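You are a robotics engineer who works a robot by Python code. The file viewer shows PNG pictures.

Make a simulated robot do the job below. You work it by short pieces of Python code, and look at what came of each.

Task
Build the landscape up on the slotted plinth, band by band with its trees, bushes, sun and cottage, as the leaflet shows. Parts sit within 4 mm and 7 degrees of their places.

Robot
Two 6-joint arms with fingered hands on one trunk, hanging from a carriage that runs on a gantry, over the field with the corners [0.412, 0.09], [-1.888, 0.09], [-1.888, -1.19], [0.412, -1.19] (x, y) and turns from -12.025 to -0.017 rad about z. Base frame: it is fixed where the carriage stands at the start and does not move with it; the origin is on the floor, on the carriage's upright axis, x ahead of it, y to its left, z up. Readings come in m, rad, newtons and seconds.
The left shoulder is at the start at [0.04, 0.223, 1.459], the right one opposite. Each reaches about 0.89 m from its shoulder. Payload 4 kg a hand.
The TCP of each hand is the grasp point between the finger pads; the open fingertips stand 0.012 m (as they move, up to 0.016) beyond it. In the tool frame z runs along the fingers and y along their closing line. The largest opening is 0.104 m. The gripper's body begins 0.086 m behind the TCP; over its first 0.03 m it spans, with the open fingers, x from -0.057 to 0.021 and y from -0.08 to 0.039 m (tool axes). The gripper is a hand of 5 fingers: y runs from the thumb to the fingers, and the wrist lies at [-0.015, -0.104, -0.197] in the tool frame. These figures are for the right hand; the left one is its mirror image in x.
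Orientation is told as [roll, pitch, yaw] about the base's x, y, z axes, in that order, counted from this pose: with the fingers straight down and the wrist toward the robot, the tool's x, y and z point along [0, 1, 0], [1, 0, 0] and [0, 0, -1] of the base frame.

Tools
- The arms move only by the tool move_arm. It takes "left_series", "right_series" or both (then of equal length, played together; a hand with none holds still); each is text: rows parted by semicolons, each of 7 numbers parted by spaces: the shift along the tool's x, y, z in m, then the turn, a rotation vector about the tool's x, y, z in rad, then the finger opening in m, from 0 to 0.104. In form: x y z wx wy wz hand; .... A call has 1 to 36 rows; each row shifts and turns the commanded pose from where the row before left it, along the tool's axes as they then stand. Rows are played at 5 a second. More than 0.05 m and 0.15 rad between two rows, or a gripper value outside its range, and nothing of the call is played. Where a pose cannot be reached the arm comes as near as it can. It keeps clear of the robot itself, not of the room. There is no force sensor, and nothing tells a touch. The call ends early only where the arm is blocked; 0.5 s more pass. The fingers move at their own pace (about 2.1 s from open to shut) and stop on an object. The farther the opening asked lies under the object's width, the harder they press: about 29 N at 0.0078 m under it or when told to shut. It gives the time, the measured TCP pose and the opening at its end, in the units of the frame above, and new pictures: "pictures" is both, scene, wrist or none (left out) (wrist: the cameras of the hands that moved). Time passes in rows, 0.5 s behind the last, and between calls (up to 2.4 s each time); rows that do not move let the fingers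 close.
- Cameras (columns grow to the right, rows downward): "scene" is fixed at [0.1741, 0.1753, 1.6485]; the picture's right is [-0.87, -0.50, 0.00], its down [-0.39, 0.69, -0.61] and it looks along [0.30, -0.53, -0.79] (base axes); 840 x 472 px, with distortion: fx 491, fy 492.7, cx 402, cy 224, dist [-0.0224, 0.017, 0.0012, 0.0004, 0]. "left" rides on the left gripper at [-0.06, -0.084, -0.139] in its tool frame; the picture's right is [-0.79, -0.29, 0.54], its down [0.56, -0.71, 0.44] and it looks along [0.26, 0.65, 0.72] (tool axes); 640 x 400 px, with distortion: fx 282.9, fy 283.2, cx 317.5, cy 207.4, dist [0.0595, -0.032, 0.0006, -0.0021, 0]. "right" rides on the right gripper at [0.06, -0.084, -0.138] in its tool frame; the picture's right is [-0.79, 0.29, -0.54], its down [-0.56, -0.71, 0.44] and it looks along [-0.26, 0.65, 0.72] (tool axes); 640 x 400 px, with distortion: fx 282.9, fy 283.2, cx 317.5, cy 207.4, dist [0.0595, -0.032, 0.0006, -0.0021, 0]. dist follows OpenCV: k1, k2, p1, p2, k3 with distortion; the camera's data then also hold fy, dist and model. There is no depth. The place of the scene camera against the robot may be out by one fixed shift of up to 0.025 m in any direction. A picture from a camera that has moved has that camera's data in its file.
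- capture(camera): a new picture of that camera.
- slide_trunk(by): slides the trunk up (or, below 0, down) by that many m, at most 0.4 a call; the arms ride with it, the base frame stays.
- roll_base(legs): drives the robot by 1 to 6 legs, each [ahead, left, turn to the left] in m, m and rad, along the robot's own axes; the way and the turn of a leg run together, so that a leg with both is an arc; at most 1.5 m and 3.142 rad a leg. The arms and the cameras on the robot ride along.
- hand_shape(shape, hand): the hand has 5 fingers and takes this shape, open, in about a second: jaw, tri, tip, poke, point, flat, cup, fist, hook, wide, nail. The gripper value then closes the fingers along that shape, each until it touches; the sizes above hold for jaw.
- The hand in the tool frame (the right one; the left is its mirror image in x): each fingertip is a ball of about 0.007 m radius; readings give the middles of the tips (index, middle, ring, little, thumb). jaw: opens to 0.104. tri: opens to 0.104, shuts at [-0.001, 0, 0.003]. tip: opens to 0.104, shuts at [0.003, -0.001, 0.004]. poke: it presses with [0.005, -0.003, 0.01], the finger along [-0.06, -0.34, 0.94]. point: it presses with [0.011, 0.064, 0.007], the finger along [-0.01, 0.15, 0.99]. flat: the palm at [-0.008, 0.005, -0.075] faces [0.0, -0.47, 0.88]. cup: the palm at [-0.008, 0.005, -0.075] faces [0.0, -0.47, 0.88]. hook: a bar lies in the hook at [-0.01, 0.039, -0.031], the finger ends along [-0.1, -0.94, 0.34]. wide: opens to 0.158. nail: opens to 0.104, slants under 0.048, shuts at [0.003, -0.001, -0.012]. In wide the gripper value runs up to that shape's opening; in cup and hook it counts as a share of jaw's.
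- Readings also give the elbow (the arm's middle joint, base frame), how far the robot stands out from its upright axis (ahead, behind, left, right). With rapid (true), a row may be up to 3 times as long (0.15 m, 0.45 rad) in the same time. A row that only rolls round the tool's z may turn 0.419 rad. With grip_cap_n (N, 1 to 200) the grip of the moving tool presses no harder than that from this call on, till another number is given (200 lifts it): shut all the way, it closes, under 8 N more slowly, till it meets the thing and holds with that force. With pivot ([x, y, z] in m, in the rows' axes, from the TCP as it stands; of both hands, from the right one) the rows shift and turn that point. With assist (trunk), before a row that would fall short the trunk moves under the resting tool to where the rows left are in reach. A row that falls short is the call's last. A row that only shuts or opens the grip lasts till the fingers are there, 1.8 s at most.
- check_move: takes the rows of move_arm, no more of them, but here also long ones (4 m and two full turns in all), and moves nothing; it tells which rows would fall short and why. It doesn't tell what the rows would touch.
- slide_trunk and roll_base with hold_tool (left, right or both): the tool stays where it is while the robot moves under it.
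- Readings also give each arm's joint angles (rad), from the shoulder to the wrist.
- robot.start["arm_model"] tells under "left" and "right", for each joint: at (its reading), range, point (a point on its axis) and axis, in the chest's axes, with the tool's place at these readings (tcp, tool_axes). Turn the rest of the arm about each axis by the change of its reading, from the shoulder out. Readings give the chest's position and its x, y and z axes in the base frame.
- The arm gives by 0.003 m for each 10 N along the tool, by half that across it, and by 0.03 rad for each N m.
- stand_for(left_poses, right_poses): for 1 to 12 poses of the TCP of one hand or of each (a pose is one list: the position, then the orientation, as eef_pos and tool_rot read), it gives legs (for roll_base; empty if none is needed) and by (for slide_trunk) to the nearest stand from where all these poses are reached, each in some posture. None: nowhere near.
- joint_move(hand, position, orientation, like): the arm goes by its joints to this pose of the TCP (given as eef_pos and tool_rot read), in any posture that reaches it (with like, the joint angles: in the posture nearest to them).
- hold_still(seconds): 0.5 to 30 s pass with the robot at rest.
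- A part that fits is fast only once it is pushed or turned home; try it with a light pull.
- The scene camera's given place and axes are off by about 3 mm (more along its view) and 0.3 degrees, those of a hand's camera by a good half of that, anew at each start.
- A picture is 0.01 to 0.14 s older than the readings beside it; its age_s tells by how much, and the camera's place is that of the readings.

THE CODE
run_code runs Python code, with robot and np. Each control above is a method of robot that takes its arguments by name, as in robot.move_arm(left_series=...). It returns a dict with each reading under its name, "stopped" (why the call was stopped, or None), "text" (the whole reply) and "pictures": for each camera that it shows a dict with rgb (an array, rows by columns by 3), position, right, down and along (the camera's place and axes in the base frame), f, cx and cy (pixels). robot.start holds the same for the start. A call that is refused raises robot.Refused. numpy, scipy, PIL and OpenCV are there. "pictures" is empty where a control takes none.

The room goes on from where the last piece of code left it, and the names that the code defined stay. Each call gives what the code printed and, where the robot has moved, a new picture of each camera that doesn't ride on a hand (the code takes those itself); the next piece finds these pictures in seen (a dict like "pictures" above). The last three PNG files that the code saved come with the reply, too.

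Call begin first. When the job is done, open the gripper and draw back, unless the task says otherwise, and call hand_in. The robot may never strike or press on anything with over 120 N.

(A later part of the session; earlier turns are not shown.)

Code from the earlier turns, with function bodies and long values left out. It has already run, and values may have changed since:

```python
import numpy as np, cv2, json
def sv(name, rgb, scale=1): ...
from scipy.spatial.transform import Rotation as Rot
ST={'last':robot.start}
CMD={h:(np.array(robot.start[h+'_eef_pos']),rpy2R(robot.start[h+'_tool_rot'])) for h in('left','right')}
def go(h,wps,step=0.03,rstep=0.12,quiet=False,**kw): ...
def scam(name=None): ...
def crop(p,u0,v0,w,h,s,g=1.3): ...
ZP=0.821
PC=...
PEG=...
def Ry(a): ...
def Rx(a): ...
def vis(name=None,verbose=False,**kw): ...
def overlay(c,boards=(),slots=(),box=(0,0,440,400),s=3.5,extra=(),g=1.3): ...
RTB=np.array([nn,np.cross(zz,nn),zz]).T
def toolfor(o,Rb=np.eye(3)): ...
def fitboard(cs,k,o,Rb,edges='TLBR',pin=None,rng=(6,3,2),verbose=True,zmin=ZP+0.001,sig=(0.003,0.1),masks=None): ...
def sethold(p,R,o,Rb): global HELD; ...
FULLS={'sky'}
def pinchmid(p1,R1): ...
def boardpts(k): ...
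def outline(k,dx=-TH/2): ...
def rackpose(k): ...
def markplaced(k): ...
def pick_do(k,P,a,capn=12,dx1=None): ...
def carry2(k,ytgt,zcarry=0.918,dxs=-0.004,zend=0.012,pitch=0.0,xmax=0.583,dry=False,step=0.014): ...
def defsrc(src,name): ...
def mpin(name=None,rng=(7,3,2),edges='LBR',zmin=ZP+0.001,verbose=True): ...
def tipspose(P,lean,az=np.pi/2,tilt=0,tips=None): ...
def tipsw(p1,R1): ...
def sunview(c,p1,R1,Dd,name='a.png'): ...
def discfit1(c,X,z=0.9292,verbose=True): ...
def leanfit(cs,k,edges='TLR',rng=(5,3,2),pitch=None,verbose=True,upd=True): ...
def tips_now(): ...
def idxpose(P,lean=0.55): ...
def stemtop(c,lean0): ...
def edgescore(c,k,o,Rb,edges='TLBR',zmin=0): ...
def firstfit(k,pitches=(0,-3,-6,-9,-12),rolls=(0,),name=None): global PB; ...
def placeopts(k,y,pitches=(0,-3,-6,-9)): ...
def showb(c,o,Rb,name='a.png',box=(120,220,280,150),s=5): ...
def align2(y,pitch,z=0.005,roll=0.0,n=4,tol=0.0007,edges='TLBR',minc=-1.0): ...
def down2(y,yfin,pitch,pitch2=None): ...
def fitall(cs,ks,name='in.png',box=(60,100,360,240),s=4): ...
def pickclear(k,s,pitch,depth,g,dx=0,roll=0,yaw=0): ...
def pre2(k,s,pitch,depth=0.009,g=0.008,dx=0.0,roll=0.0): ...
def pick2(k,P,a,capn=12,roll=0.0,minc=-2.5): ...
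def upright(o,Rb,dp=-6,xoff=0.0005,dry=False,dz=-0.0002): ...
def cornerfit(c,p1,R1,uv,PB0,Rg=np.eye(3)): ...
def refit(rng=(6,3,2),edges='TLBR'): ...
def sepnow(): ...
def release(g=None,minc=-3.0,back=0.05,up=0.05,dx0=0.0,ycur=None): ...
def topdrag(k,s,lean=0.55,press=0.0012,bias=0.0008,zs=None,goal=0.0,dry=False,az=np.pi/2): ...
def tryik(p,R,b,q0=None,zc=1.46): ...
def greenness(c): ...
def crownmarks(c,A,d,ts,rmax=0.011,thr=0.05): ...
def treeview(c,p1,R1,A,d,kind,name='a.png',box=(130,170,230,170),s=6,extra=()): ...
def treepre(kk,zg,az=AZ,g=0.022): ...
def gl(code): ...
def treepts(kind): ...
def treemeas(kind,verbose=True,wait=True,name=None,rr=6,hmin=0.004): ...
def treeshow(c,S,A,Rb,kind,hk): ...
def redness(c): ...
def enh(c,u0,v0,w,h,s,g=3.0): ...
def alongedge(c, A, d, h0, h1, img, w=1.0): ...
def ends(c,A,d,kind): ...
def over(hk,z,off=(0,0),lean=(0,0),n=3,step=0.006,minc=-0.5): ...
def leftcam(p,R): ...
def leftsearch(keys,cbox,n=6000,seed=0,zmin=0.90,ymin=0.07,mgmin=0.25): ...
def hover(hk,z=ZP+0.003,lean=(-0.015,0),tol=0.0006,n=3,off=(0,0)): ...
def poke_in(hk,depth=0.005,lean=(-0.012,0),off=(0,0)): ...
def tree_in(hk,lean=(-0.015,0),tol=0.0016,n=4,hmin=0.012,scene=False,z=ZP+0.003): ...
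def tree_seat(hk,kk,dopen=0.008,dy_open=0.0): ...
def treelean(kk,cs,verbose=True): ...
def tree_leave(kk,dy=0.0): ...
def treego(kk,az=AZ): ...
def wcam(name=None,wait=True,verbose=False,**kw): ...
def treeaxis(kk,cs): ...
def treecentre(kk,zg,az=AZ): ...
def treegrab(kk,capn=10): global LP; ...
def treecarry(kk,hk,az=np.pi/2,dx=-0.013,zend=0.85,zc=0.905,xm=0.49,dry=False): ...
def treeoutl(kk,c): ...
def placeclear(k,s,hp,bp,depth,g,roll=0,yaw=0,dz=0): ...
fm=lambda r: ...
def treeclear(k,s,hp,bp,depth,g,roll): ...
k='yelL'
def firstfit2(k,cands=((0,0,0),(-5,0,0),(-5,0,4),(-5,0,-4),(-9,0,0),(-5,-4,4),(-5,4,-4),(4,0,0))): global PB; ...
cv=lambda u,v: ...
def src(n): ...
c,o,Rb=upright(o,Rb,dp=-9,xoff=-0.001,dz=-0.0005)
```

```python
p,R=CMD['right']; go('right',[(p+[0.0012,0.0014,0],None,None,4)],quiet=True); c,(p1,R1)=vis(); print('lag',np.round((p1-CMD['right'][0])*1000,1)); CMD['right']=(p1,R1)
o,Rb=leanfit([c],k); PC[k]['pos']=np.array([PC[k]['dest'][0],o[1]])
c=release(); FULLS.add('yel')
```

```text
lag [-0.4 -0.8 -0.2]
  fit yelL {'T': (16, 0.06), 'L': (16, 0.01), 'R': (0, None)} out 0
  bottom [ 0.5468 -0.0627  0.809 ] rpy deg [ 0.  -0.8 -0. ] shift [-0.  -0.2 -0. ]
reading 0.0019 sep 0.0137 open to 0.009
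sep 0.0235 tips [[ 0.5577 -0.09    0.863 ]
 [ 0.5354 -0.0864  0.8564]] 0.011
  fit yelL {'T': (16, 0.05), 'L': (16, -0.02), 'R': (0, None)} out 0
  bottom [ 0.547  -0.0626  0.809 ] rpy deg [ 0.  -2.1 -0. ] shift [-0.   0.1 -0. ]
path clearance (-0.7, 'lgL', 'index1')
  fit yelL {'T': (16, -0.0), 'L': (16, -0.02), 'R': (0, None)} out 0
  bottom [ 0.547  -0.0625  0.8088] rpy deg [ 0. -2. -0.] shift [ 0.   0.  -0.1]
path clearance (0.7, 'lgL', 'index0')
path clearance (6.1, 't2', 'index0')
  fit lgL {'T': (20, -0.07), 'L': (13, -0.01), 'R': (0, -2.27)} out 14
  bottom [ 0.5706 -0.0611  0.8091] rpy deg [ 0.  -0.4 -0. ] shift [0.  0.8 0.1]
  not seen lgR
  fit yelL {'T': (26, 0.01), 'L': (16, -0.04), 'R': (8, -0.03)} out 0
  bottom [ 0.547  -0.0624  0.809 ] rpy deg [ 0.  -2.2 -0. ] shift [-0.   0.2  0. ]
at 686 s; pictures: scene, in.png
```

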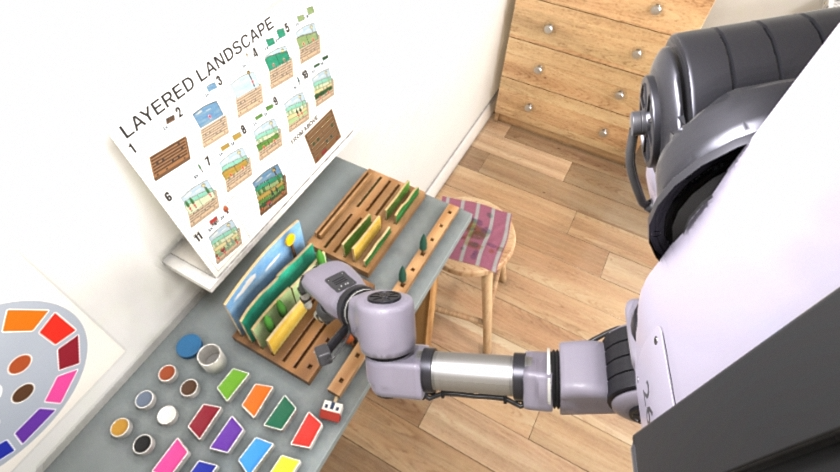

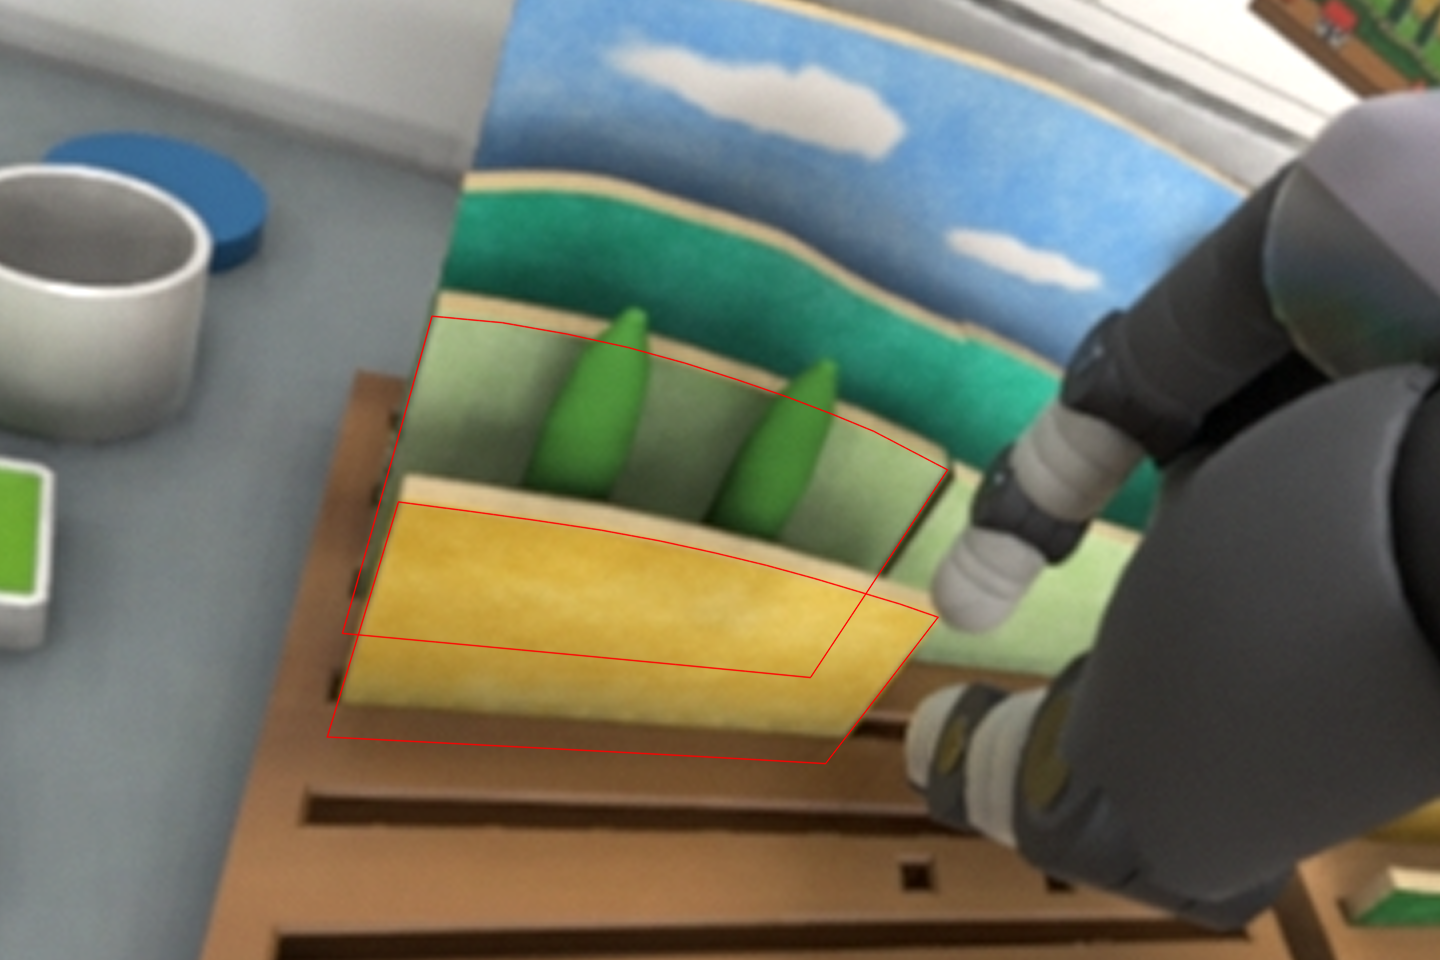

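```python
k='yelR'
print({n:(v['pos'],v['kind'],v.get('lean')) for n,v in PEG.items()})
for s in (0.0,0.008,0.015,0.022):
  for roll in (0,-10):
    for pitch in (-12,-16,-20):
        a=pickclear(k,s,pitch,0.009,0.008,roll=roll)[:2]
        b=[placeclear(k,s,pitch+dp,bp,0.009,g,roll=roll)[0] for dp,bp,g in ((0,-3,-0.002),(0,-2,0.008),(-6,-2,0.008))]
        print(s,roll,pitch,'|',fm(a[0]),fm(a[1]),'|',*[fm(x) for x in b])
```

```text
{'sun': (array([ 0.6064, -0.1743]), 'sun', array([0.014, 0.002])), 't1': (array([ 0.5587, -0.1903]), 't', array([-0.0012, -0.0017])), 't2': (array([ 0.5584, -0.0727]), 't', array([0.014 , 0.0107])), 't3': (array([ 0.5586, -0.0387]), 't', array([ 0.0134, -0.0006])), 'd1': (array([ 0.4175, -0.334 ]), 'd', None), 'd2': (array([ 0.4175, -0.2505]), 'd', None)}
0.0 0 -12 |   0.7 grnL  index0    5.5 dgR   thumb0  | -11.4 t1    middle1 -11.0 t1    middle1 -10.7 t1    middle1
0.0 0 -16 |   1.5 grnL  index0    5.2 dgR   thumb0  | -11.1 t1    middle1 -11.4 t1    middle1  -8.4 t1    middle1
0.0 0 -20 |   2.0 grnL  index0    4.6 dgR   thumb0  |  -9.1 t1    middle1  -9.6 t1    middle1  -5.5 t1    middle1
0.0 -10 -12 |   0.8 grnL  index0    5.3 dgR   thumb0  |  -5.0 t1    middle1  -4.9 t1    middle1  -4.1 t1    middle1
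0.0 -10 -16 |   1.6 grnL  index0    4.9 dgR   thumb0  |  -4.4 t1    middle1  -4.5 t1    middle1  -2.6 t1    middle1
0.0 -10 -20 |   2.2 grnL  index0    4.3 dgR   thumb0  |  -3.1 t1    middle1  -3.5 t1    middle1  -0.6 t1    middle1
0.008 0 -12 |   0.5 grnL  index0    6.3 dgR   thumb0  |  -3.5 t1    middle1  -3.4 t1    middle1  -3.3 t1    middle1
0.008 0 -16 |   1.4 grnL  index0    6.0 dgR   thumb0  |  -3.4 t1    middle1  -3.5 t1    middle1  -2.3 t1    middle1
0.008 0 -20 |   2.0 grnL  index0    5.6 dgR   thumb0  |  -2.6 t1    middle1  -2.9 t1    middle1  -0.8 t1    middle1
0.008 -10 -12 |   0.7 grnL  index0    6.0 dgR   thumb0  |   1.0 t1    ring1    -2.1 lgR   index1    0.5 lgR   index0 
0.008 -10 -16 |   1.5 grnL  index0    5.8 dgR   thumb0  |   3.3 t1    middle1  -0.4 lgR   index1    1.8 lgR   index0 
0.008 -10 -20 |   2.1 grnL  index0    5.3 dgR   thumb0  |   4.1 t1    middle1   1.1 lgR   index0    3.2 lgR   index0 
0.015 0 -12 |   0.5 grnL  index0    7.5 dgR   thumb0  |  -1.0 t1    ring1    -2.2 lgR   index1    0.2 lgR   index1 
0.015 0 -16 |   1.3 grnL  index0    7.2 dgR   thumb0  |   1.5 t1    ring1    -0.6 lgR   index1    1.6 lgR   index0 
0.015 0 -20 |   2.0 grnL  index0    6.9 dgR   thumb0  |   4.1 t1    middle1   0.9 lgR   index0    2.9 lgR   index0 
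0.015 -10 -12 |   0.6 grnL  index0    7.3 dgR   thumb0  |   2.2 lgR   index1   -2.1 lgR   index1    0.4 lgR   index1 
0.015 -10 -16 |   1.4 grnL  index0    6.9 dgR   thumb0  |   4.1 lgR   index1   -0.5 lgR   index1    1.8 lgR   index0 
0.015 -10 -20 |   2.1 grnL  index0    6.7 dgR   thumb0  |   5.6 lgR   index1    1.1 lgR   index0    3.2 lgR   index0 
0.022 0 -12 |   0.5 grnL  index0    8.7 dgR   thumb0  |   2.1 lgR   index1   -2.2 lgR   index1    0.2 lgR   index1 
0.022 0 -16 |   1.2 grnL  index0    8.3 dgR   thumb0  |   4.0 lgR   index1   -0.7 lgR   index1    1.6 lgR   index0 
0.022 0 -20 |   2.0 grnL  index0    7.9 dgR   thumb0  |   5.6 lgR   index1    0.9 lgR   index0    2.9 lgR   index0 
0.022 -10 -12 |   0.6 grnL  index0    8.4 dgR   thumb0  |   2.0 lgR   index1   -2.1 lgR   index1    0.3 lgR   index1 
0.022 -10 -16 |   1.4 grnL  index0    8.0 dgR   thumb0  |   4.0 lgR   index1   -0.5 lgR   index1    1.8 lgR   index0 
0.022 -10 -20 |   2.1 grnL  index0    7.7 dgR   thumb0  |   5.6 lgR   index1    1.1 lgR   index0    3.2 lgR   index0
at 686 s; pictures: none, as the robot has not moved
```

```python
P,a=pre2(k,0.018,-16,depth=0.009,g=0.008,roll=-10)
```

```text
grip [ 0.5273 -0.2802  0.8515] [(1.4, 'grnL', 'index0'), (7.5, 'dgR', 'thumb0'), (18.4, 'rack', 'thumb0'), (36.4, 'table', 'thumb0')]
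path clearance (9.4, 'yelR', 'thumb0')
 servo 0 err mm [ 0.   0.1 -0.2] mrad [ 3.8 -0.9  5.2]
  fit yelR {'T': (4, 0.23), 'L': (12, 0.0), 'R': (0, None)} out 3
  bottom [ 0.5272 -0.2984  0.8066] rpy deg [-0.   0.6  0. ] shift [-0.1 -0.2 -0.1]
board at grip height [ 0.5276 -0.2804  0.8514] pinch [ 0.5278 -0.2794  0.872 ] tips [[ 0.5383 -0.2816  0.8754]
 [ 0.5173 -0.2772  0.8685]]
at 690 s; pictures: scene, pre.png
```

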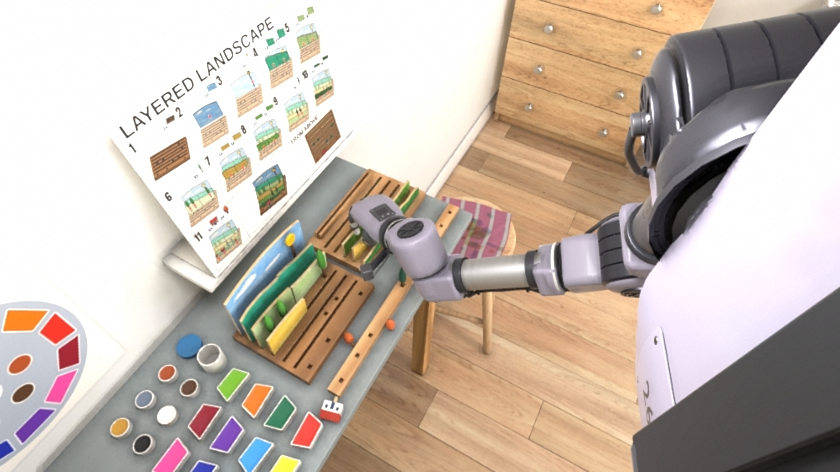

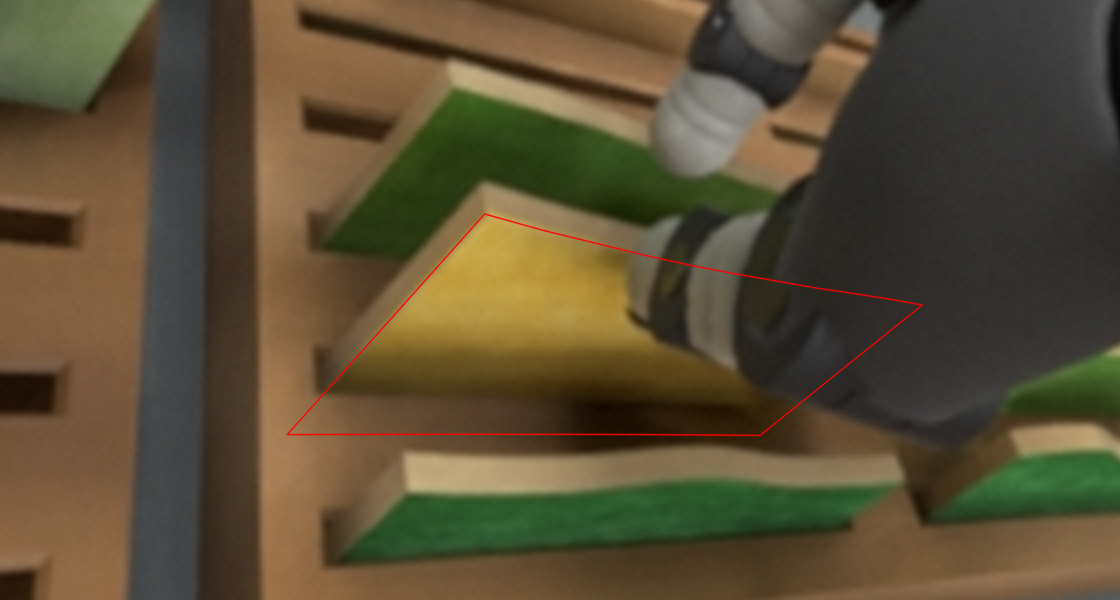

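```python
pick2(k,P-[0,0,0.001],a,capn=18,roll=-10); c,o,Rb=firstfit2(k)
```

```text
path clearance (1.2, 'grnL', 'index0')
lag [ 0.9 -0.1  0.3] tips [[ 0.5392 -0.2819  0.8539]
 [ 0.5183 -0.2772  0.847 ]]
0.0029 [0.0059, 0.0071, 0.003] [-0.0019, -0.0052, 0.0024] pinch [ 0.5288 -0.2813  0.8516]
lag [ 0.4 -0.  -0.2]
0.001 [0.0059, 0.0056, 0.0036] [0.0011, -0.0086, 0.0024]
  fit yelR {'T': (2, -0.0), 'L': (16, -0.02), 'B': (19, -0.01), 'R': (0, None)} out 0
  bottom [ 0.5363 -0.2923  0.8328] rpy deg [  7.8 -16.2 -13.6] shift [0. 0. 0.]
score 30 pinch in board [0.     0.0193 0.0438] -> [0.     0.0167 0.0435]
at 698 s; pictures: scene, pick.png, a.png
```

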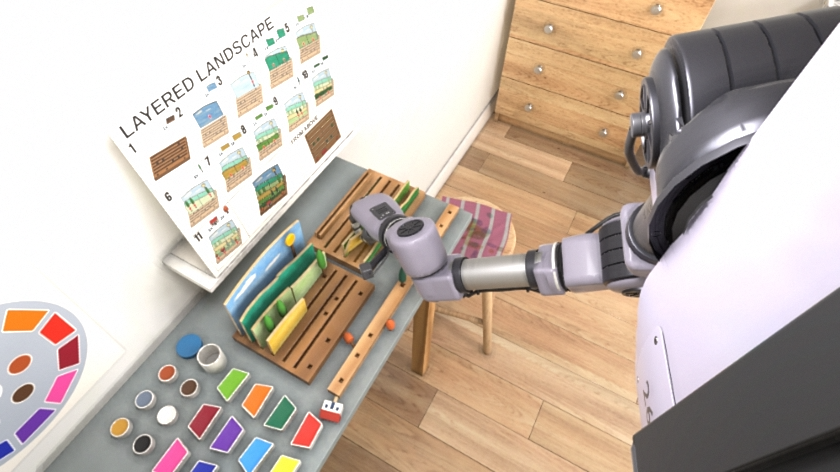

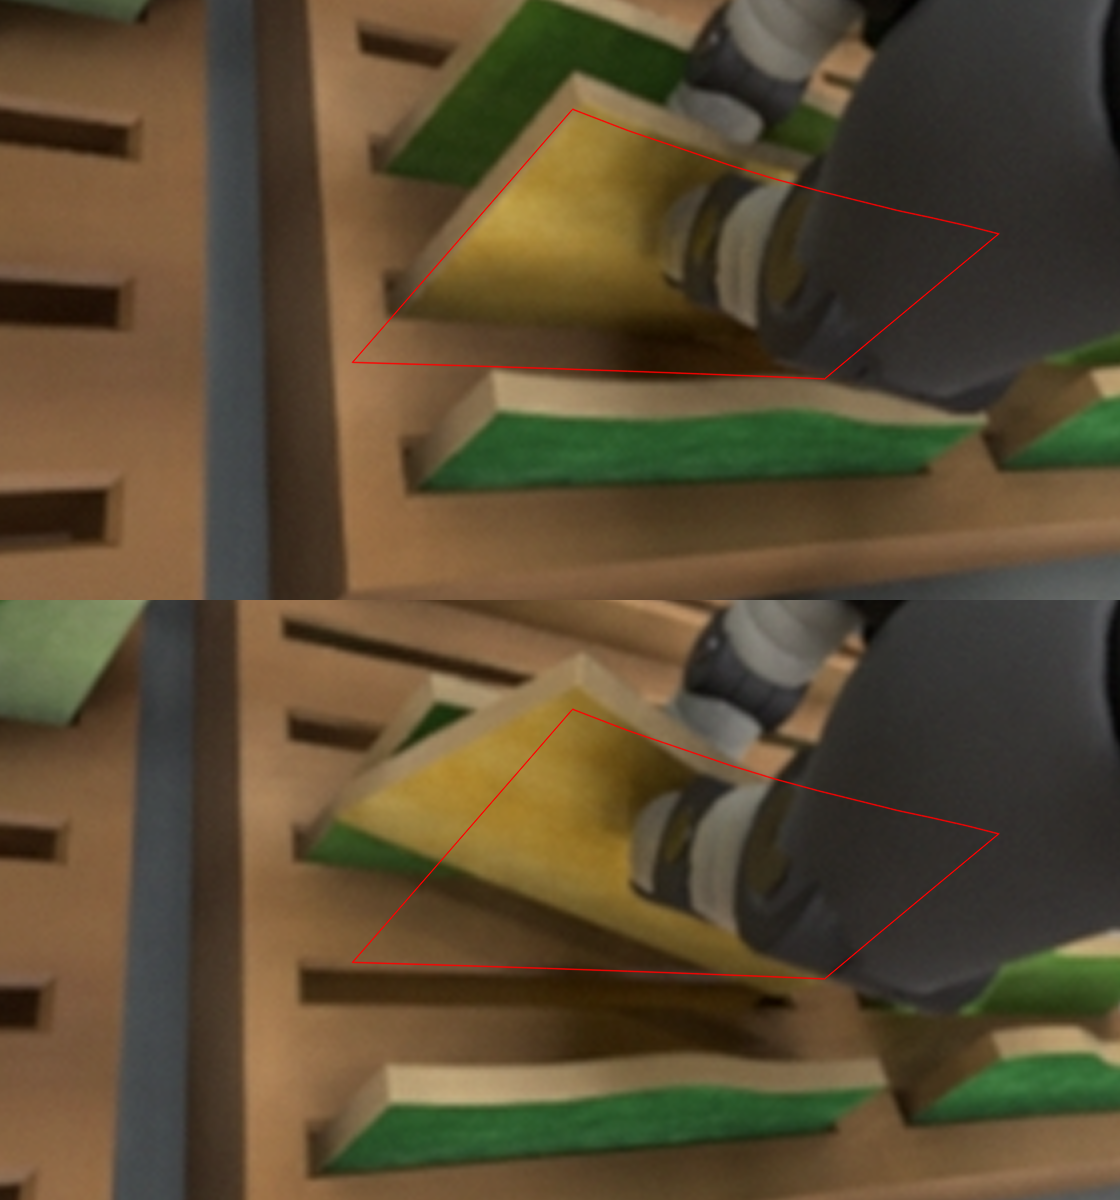

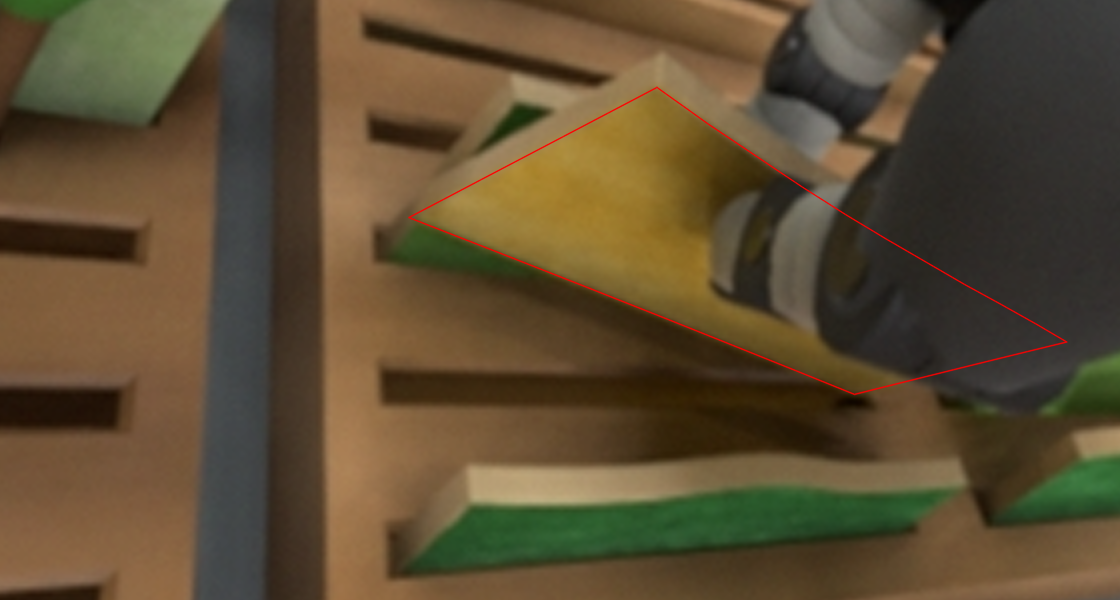

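```python
p,R=CMD['right']; go('right',[(p+[-0.005,0,0.006],None,None,3),(p+[-0.006,0,0.05],None,None,6)],quiet=True)
c,o,Rb=refit(); c,o,Rb=mpin(edges='TLBR'); showb(c,o,Rb,box=(110,215,280,150),s=4); placeopts(k,-0.1617,(0,-3,-6,-9,-12))
p,R=toolfor([0.5467,-0.1617,ZP],np.eye(3)); print(np.degrees(Rot.from_matrix(R@RTB).as_euler('xyz')))
```

```text
score 17 bottom [ 0.5313 -0.2994  0.8859] [ -0.1 -20.1 -13. ]
  fit yelR {'T': (3, -0.1), 'L': (15, 0.04), 'B': (7, -0.07), 'R': (0, None)} out 5
  bottom [ 0.5326 -0.2992  0.8865] rpy deg [ -2.8 -17.9  -5.2] shift [0.8 0.2 0.1]
  BL [ 0.5379 -0.2498  0.8842] BR [ 0.5274 -0.3486  0.8888] lag [-0.   0.1 -0. ] thumb [-0.0011, -0.007, 0.0029]
0 [((-0.7, 'lgR', 'index0'), -4.3), ((-3.2, 'lgR', 'index1'), -6.7), ((-5.3, 'lgR', 'index1'), -8.7)]
-3 [((1.7, 't1', 'ring1'), -1.5), ((-0.3, 't1', 'ring1'), -4.2), ((-2.2, 'lgR', 'index1'), -6.0)]
-6 [((3.5, 't1', 'ring1'), 1.5), ((1.5, 't1', 'ring1'), -0.9), ((0.3, 't1', 'ring1'), -2.5)]
-9 [((6.3, 't1', 'ring1'), 4.4), ((4.3, 't1', 'ring1'), 2.5), ((3.2, 't1', 'ring1'), 1.1)]
-12 [((9.5, 't1', 'ring1'), 7.3), ((7.7, 't1', 'ring1'), 5.8), ((6.6, 't1', 'ring1'), 4.8)]
[-5.5466  1.6511  4.7843]
at 701 s; pictures: scene, a.png
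```

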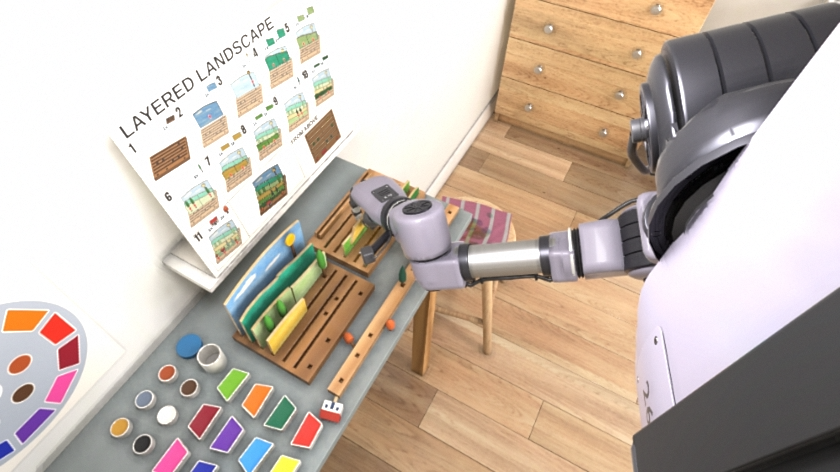

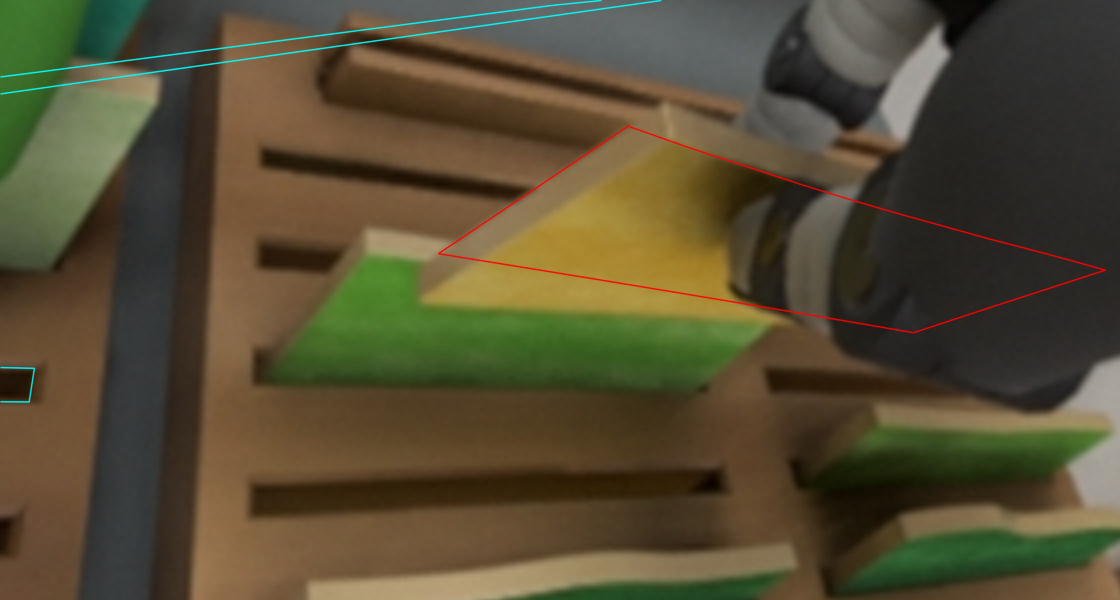

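```python
p1,R1=CMD['right']
o,Rb=cornerfit(c,p1,R1,{0:np.array([110+673/4,215+141/4])-0.5,12:np.array([110+420/4,215+302/4])-0.5},np.array([0,0.0175,0.0437]),Rg=Ry(np.radians(-14))@Rx(0.12))
o,Rb=fitboard([c],k,o,Rb,pin=pinchmid(p1,R1),rng=(4,2,2),sig=(0.001,0.1)); PB=Rb.T@(pinchmid(p1,R1)-o); print(PB); sethold(p1,R1,o,Rb)
showb(c,o,Rb,box=(110,215,280,150),s=4); placeopts(k,-0.1617,(0,-3,-6,-9,-12))
p,R=toolfor([0.5467,-0.1617,ZP],np.eye(3)); print(np.degrees(Rot.from_matrix(R@RTB).as_euler('xyz')))
```

```text
cornerfit [-0.   0.  -0.  -0.   0.   0.2 -0.1 -0.2  0.1  0. ] [0.     0.0178 0.0435] [  3.048  -11.9076   1.7028]
  fit yelR {'T': (1, 0.02), 'L': (16, 0.02), 'B': (8, -0.01), 'R': (0, None)} out 0
  bottom [ 0.5305 -0.2926  0.8827] rpy deg [  4.  -11.6   2.8] shift [ 0.2  1.1 -0.3]
[-0.0002  0.0168  0.0438]
0 [((0.8, 'lgR', 'index0'), -2.4), ((-1.7, 'lgR', 'index1'), -4.4), ((-3.4, 'lgR', 'index1'), -5.8)]
-3 [((3.7, 'lgR', 'index0'), 0.4), ((1.7, 'lgR', 'index1'), -1.4), ((0.1, 'lgR', 'index1'), -3.1)]
-6 [((6.7, 'lgR', 'index0'), 3.3), ((5.0, 'lgR', 'index1'), 1.7), ((3.8, 'lgR', 'index1'), 0.5)]
-9 [((9.6, 'lgR', 'index0'), 6.2), ((8.4, 'lgR', 'index1'), 4.9), ((7.5, 'lgR', 'index1'), 4.3)]
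-12 [((12.5, 'lgR', 'index0'), 9.1), ((11.8, 'lgR', 'index1'), 8.1), ((11.1, 'lgR', 'index1'), 7.9)]
[-14.5029  -4.5613  -2.6937]
at 701 s; pictures: a.png
```

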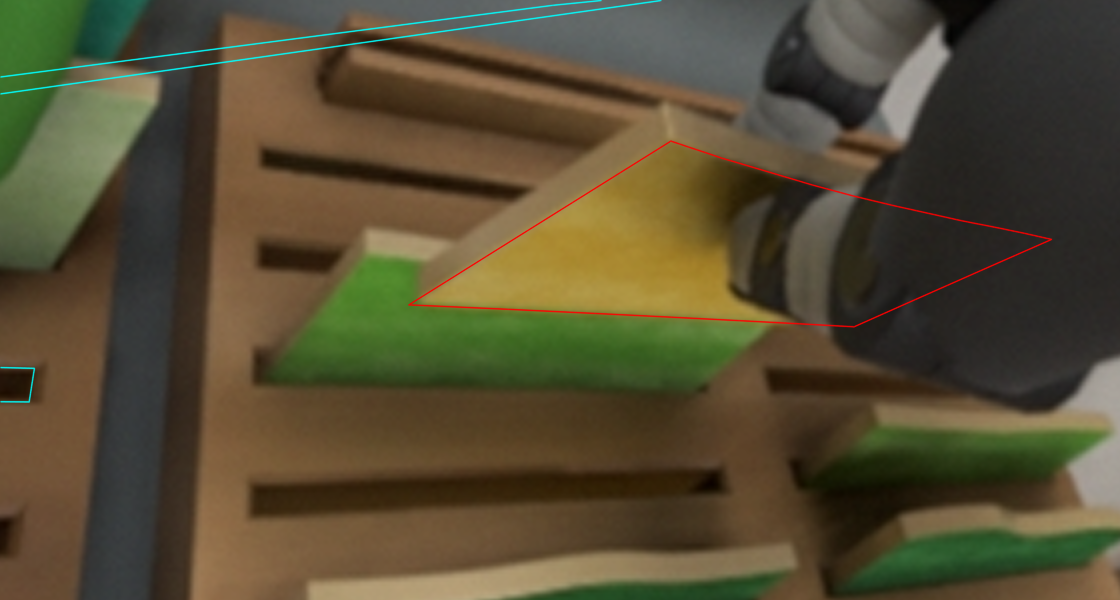

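```python
W=carry2(k,-0.168,zcarry=0.885,dxs=-0.009,zend=0.014,pitch=np.radians(-6),dry=True)
carry2(k,-0.168,zcarry=0.885,dxs=-0.009,zend=0.014,pitch=np.radians(-6))
c,o,Rb=refit(); print(ST['last']['right_fingertips'][4]); showb(c,o,Rb)
```

```text
0 (29.2, 'grnL', 'held')
1 (20.3, 't1', 'held')
2 (11.3, 't1', 'held')
3 (4.9, 'yelL', 'held')
path clearance (4.9, 'yelL', 'held')
score 29 bottom [ 0.5377 -0.1677  0.8338] [ 1.  -8.3 -3.5]
[-0.0001, -0.0076, 0.0028]
at 705 s; pictures: scene, a.png
```

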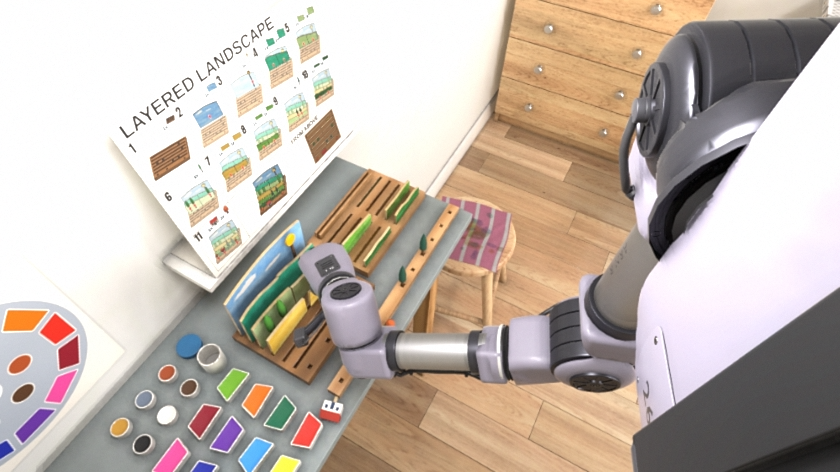

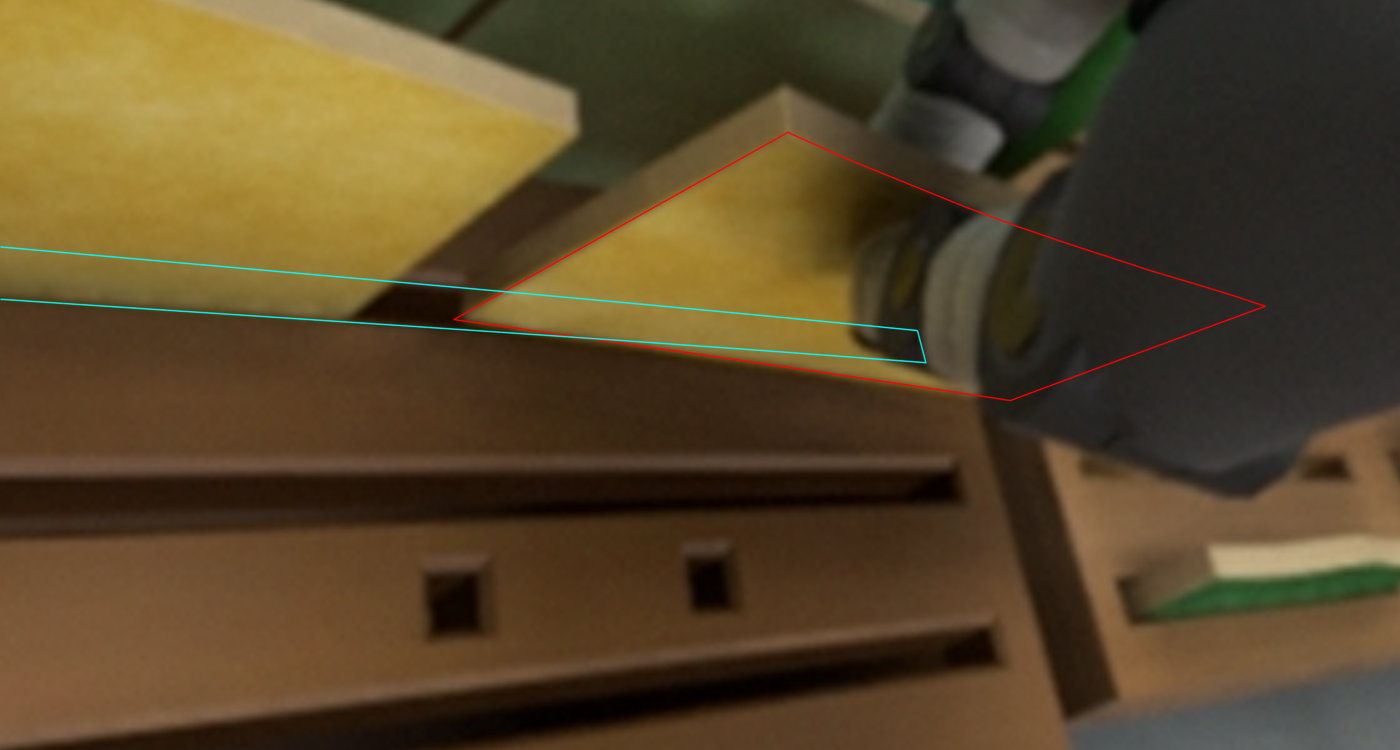

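```python
c,o,Rb=align2(-0.165,-5,z=0.005); print(PB,Rb.T@(pinchmid(*CMD['right'])-o))
```

```text
BL [ 0.5407 -0.1181  0.8346] BR [ 0.5348 -0.2173  0.8331] lag [0.  0.  0.1] thumb [-0.0001, -0.0076, 0.0028]
  err mm [-9.  -2.7  7.8] deg [ 0.8 -3.4 -3.4]
  clearance (0.4, 'yelL', 'held')
  BL [ 0.5472 -0.1155  0.8262] BR [ 0.5469 -0.2149  0.8259] lag [ 0.1 -0.4 -0. ] thumb [-0.0001, -0.0076, 0.0028]
  err mm [ 0.3 -0.2  0.1] deg [ 0.2 -0.  -0.2]
[-0.0002  0.0168  0.0438] [-0.0001  0.0167  0.0439]
at 707 s; pictures: scene, a.png
```

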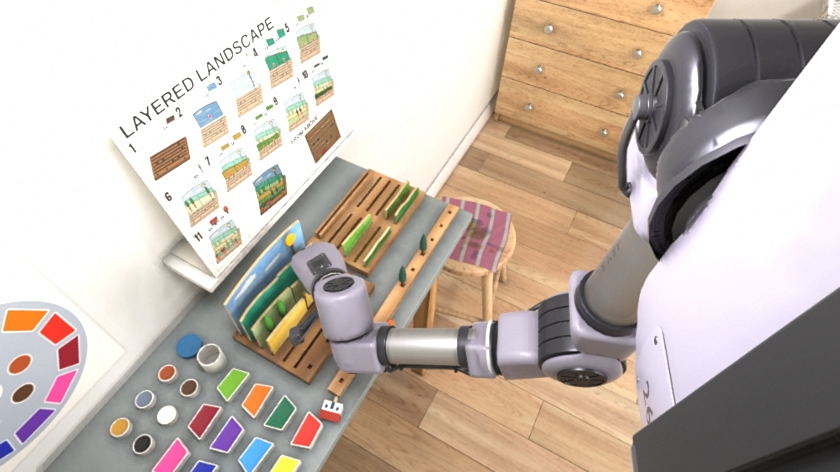

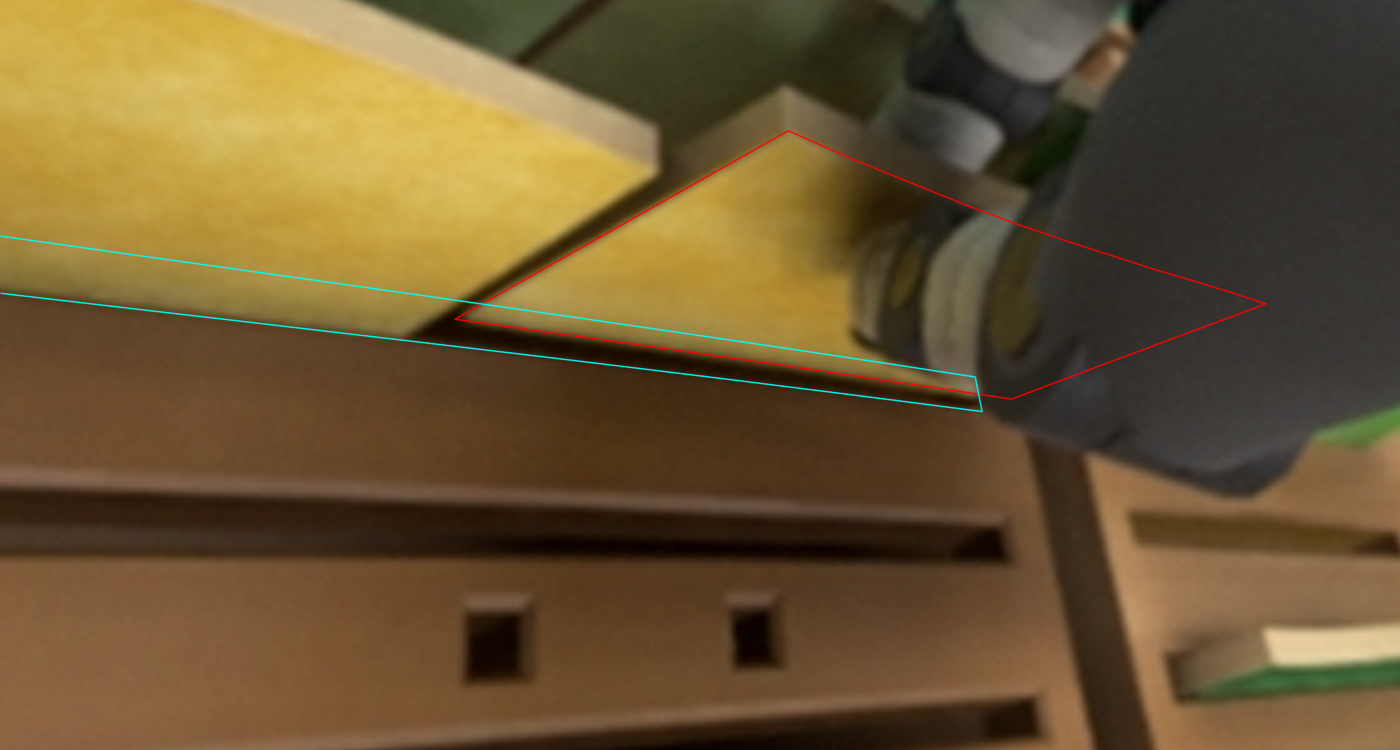

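```python
c,o,Rb=align2(-0.1623,-5,z=0.004,minc=-3,tol=0.0006,n=3); c,o,Rb=down2(-0.1621,-0.1622,-5,-3.5); upright(o,Rb,dp=-8,xoff=-0.0005,dry=True)
```

```text
BL [ 0.5471 -0.1155  0.8262] BR [ 0.5471 -0.2149  0.8258] lag [-0.1 -0.  -0. ] thumb [-0.0001, -0.0076, 0.0028]
  err mm [ 0.3 -2.9  1. ] deg [ 0.2 -0.1 -0. ]
  clearance (-2.3, 'yelL', 'held')
  BL [ 0.5466 -0.1086  0.8267] BR [ 0.549  -0.2078  0.8213] lag [0.8 0.1 0.2] thumb [-0.0001, -0.0076, 0.0028]
  err mm [ 1.1  4.1 -1. ] deg [3.1 0.  1.4]
  clearance (-4.3, 'yelL', 'held')
too close
  fit yelR {'T': (1, 0.0), 'L': (13, 0.01), 'R': (0, None)} out 0
  bottom [ 0.5465 -0.1619  0.8167] rpy deg [-1.  -3.2  1.3] shift [-0.1 -0.5  0. ]
  lag [0.9 1.4 0.5] slip [-1.4 -1.4  0.2]
  fit yelR {'T': (1, 0.02), 'L': (12, 0.0), 'R': (0, None)} out 0
  bottom [ 0.5454 -0.1638  0.8114] rpy deg [-2.3  0.   0.9] shift [-0.1 -0.4 -0.1]
  lag [1.2 0.6 2.4] slip [-2.7 -2.1  0.4]
dx 0.9 [(2.7, 'lgR', 'index1'), (12.8, 't1', 'ring1')] [(-1.0, 'lgR', 'index1'), (12.8, 't1', 'ring1')]
at 713 s; pictures: scene, a.png
```

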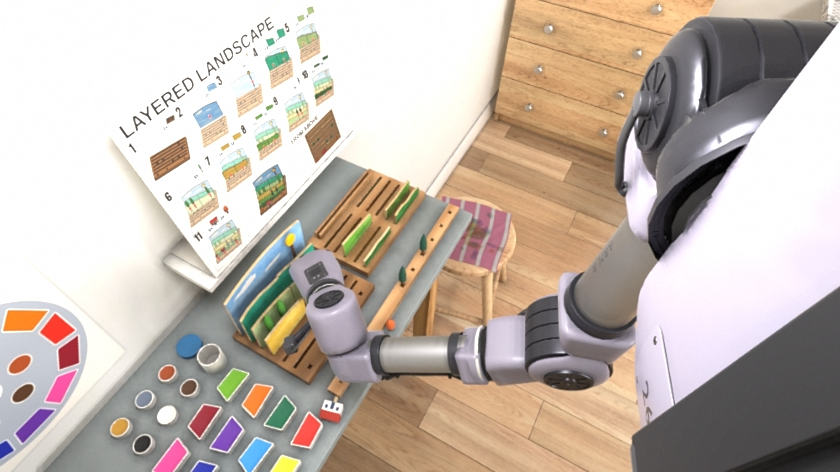

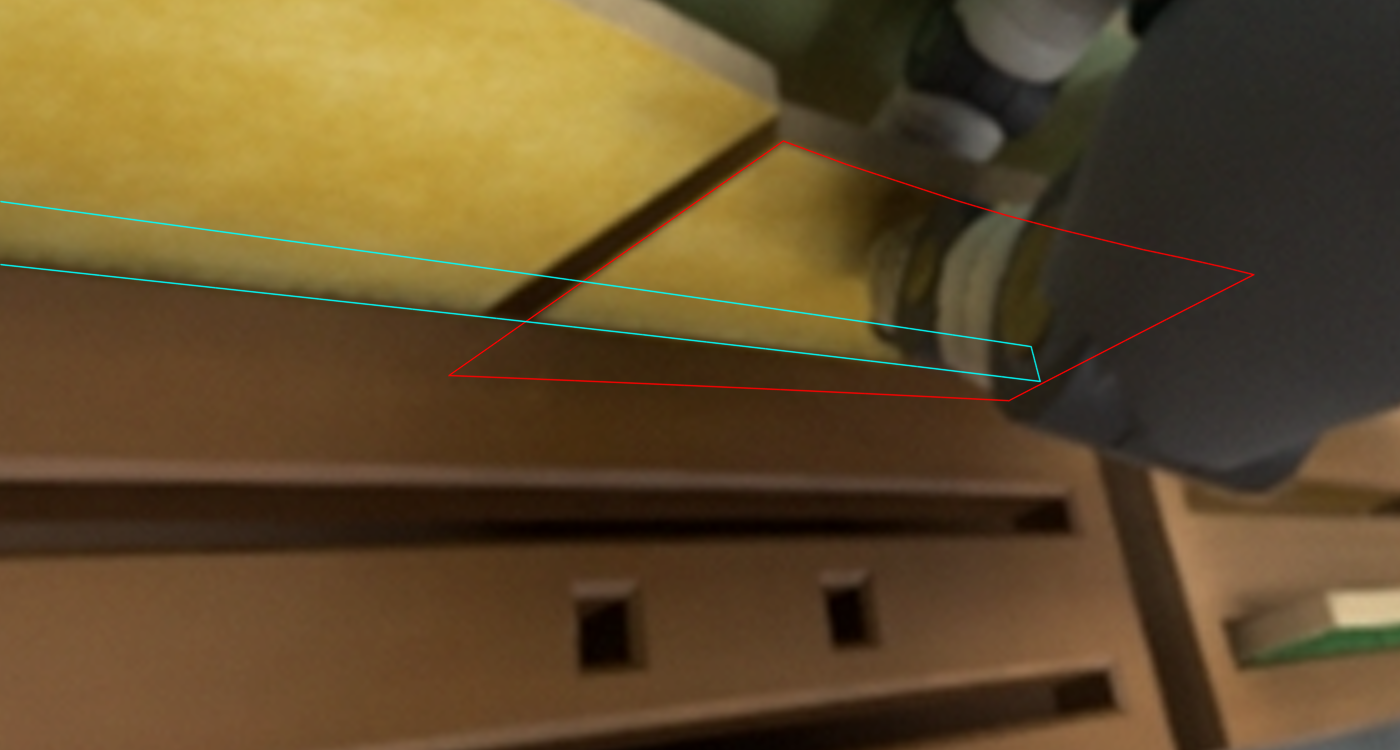

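```python
oL,RL=leanfit([c],'yelL')
PC[k]['pos']=np.array([0.5467,-0.1625]); markplaced(k); o2,R2=leanfit([c],k,pitch=-0.03,rng=(4,3,2))
sv('a.png',overlay(c,[('yelL',oL,RL),(k,o2,R2)],[0.5467],box=(100,180,300,180),s=4.5)); print(pinchmid(*CMD['right']),tipsw(*CMD['right']))
sc=scam(); sv('b.png',crop(sc,220,210,180,180,5,1.0))
```

```text
fit yelL {'T': (26, 0.05), 'L': (0, None), 'R': (13, 0.1)} out 1
  bottom [ 0.5468 -0.0615  0.8091] rpy deg [ 0.   0.6 -0. ] shift [0.1 1.2 0.1]
  fit yelR {'T': (0, None), 'L': (5, 0.27), 'R': (0, None)} out 4
  bottom [ 0.5469 -0.1632  0.809 ] rpy deg [-0.  -2.1  0. ] shift [-0.  -0.7 -0. ]
[ 0.5453 -0.1461  0.8558] [[ 0.5522 -0.1458  0.8566]
 [ 0.5385 -0.1463  0.855 ]]
at 713 s; pictures: a.png, b.png
```

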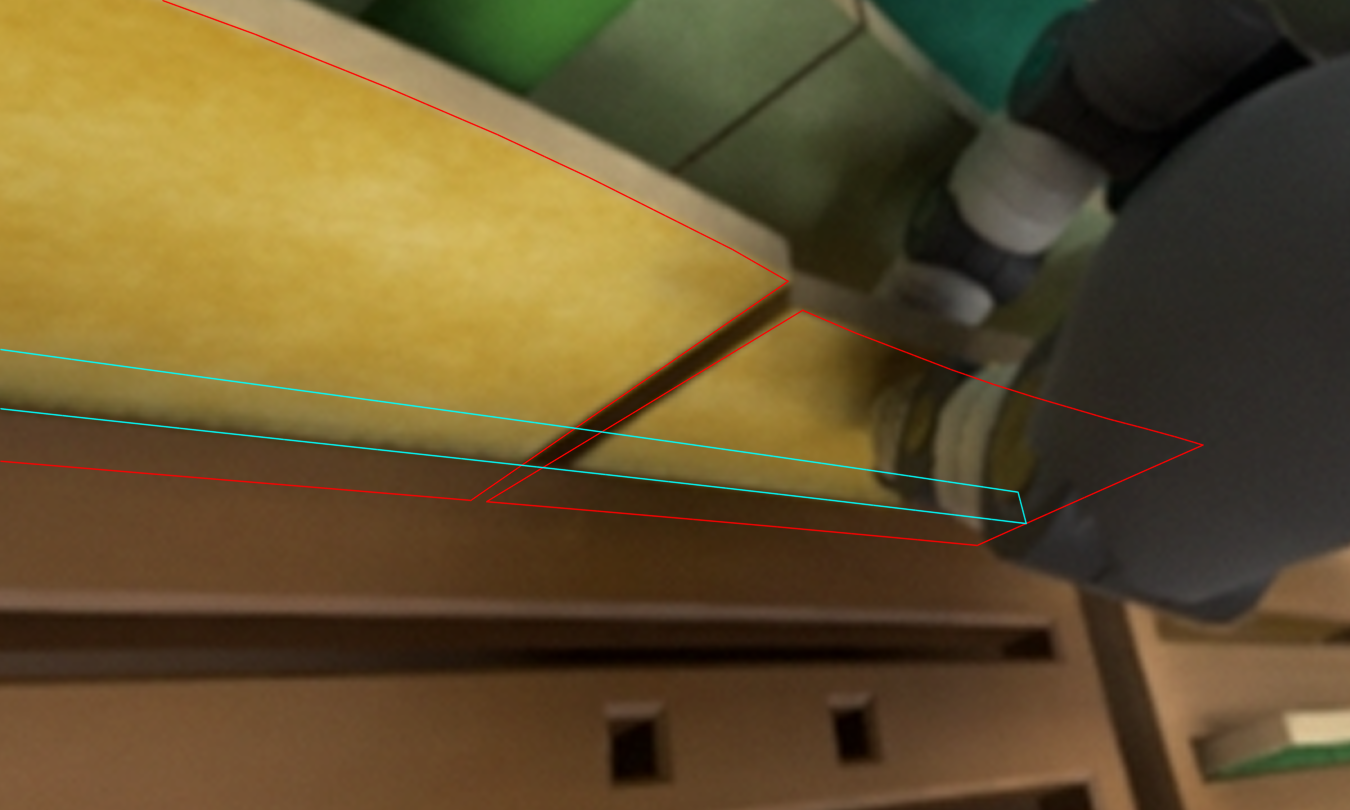

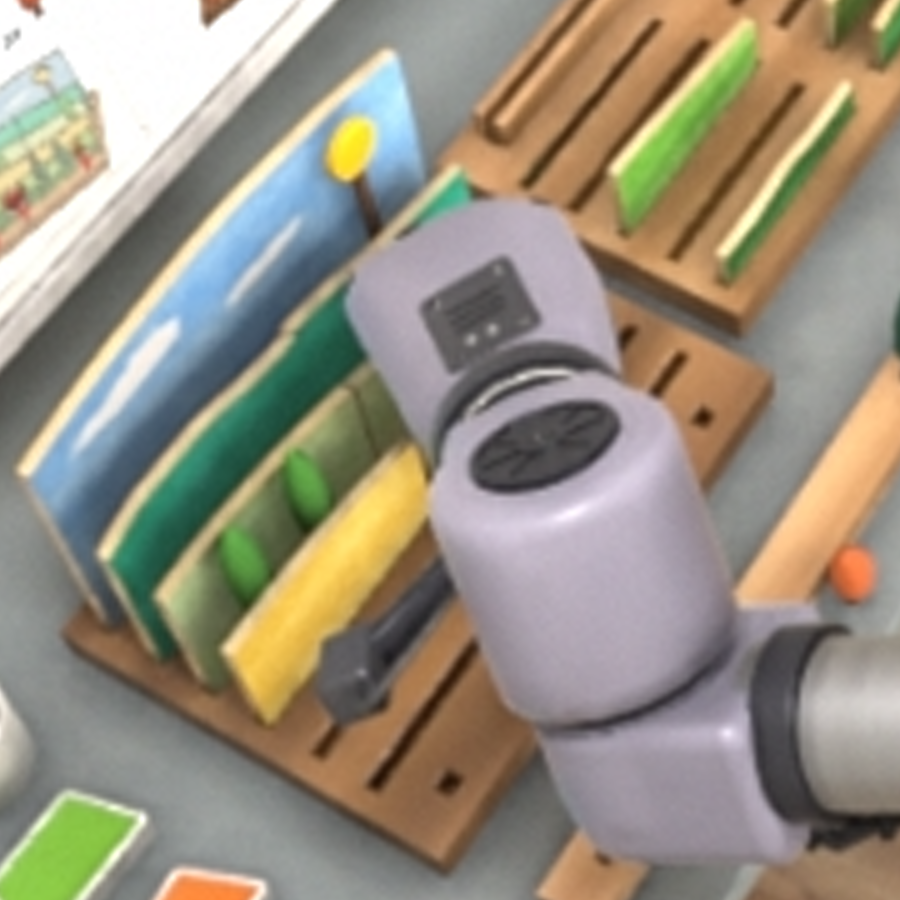

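```python
p1,R1=CMD['right']; pm=pinchmid(p1,R1)
Rg=Ry(np.radians(-2))@Rx(np.radians(-6.5))
o,Rb=fitboard([c],k,pm-Rg@PB,Rg,pin=pm,edges='TL',rng=(3,2,2),zmin=ZP+0.002,sigv=(0.0005,0.001,0.001,0.05,0.01,0.005))
Oo=outline(k,0); print(o+Rb@Oo[12],o+Rb@Oo[11],Rb.T@(pm-o)); showb(c,o,Rb)
```

```text
fit yelR {'T': (1, 0.06), 'L': (13, -0.0)} out 0
  bottom [ 0.5469 -0.1672  0.8137] rpy deg [-5.3 -2.1  0. ] shift [-0.2 -0.4 -0.1]
[ 0.547  -0.1177  0.8091] [ 0.5468 -0.2167  0.8183] [-0.      0.0172  0.0439]
at 713 s; pictures: a.png
```

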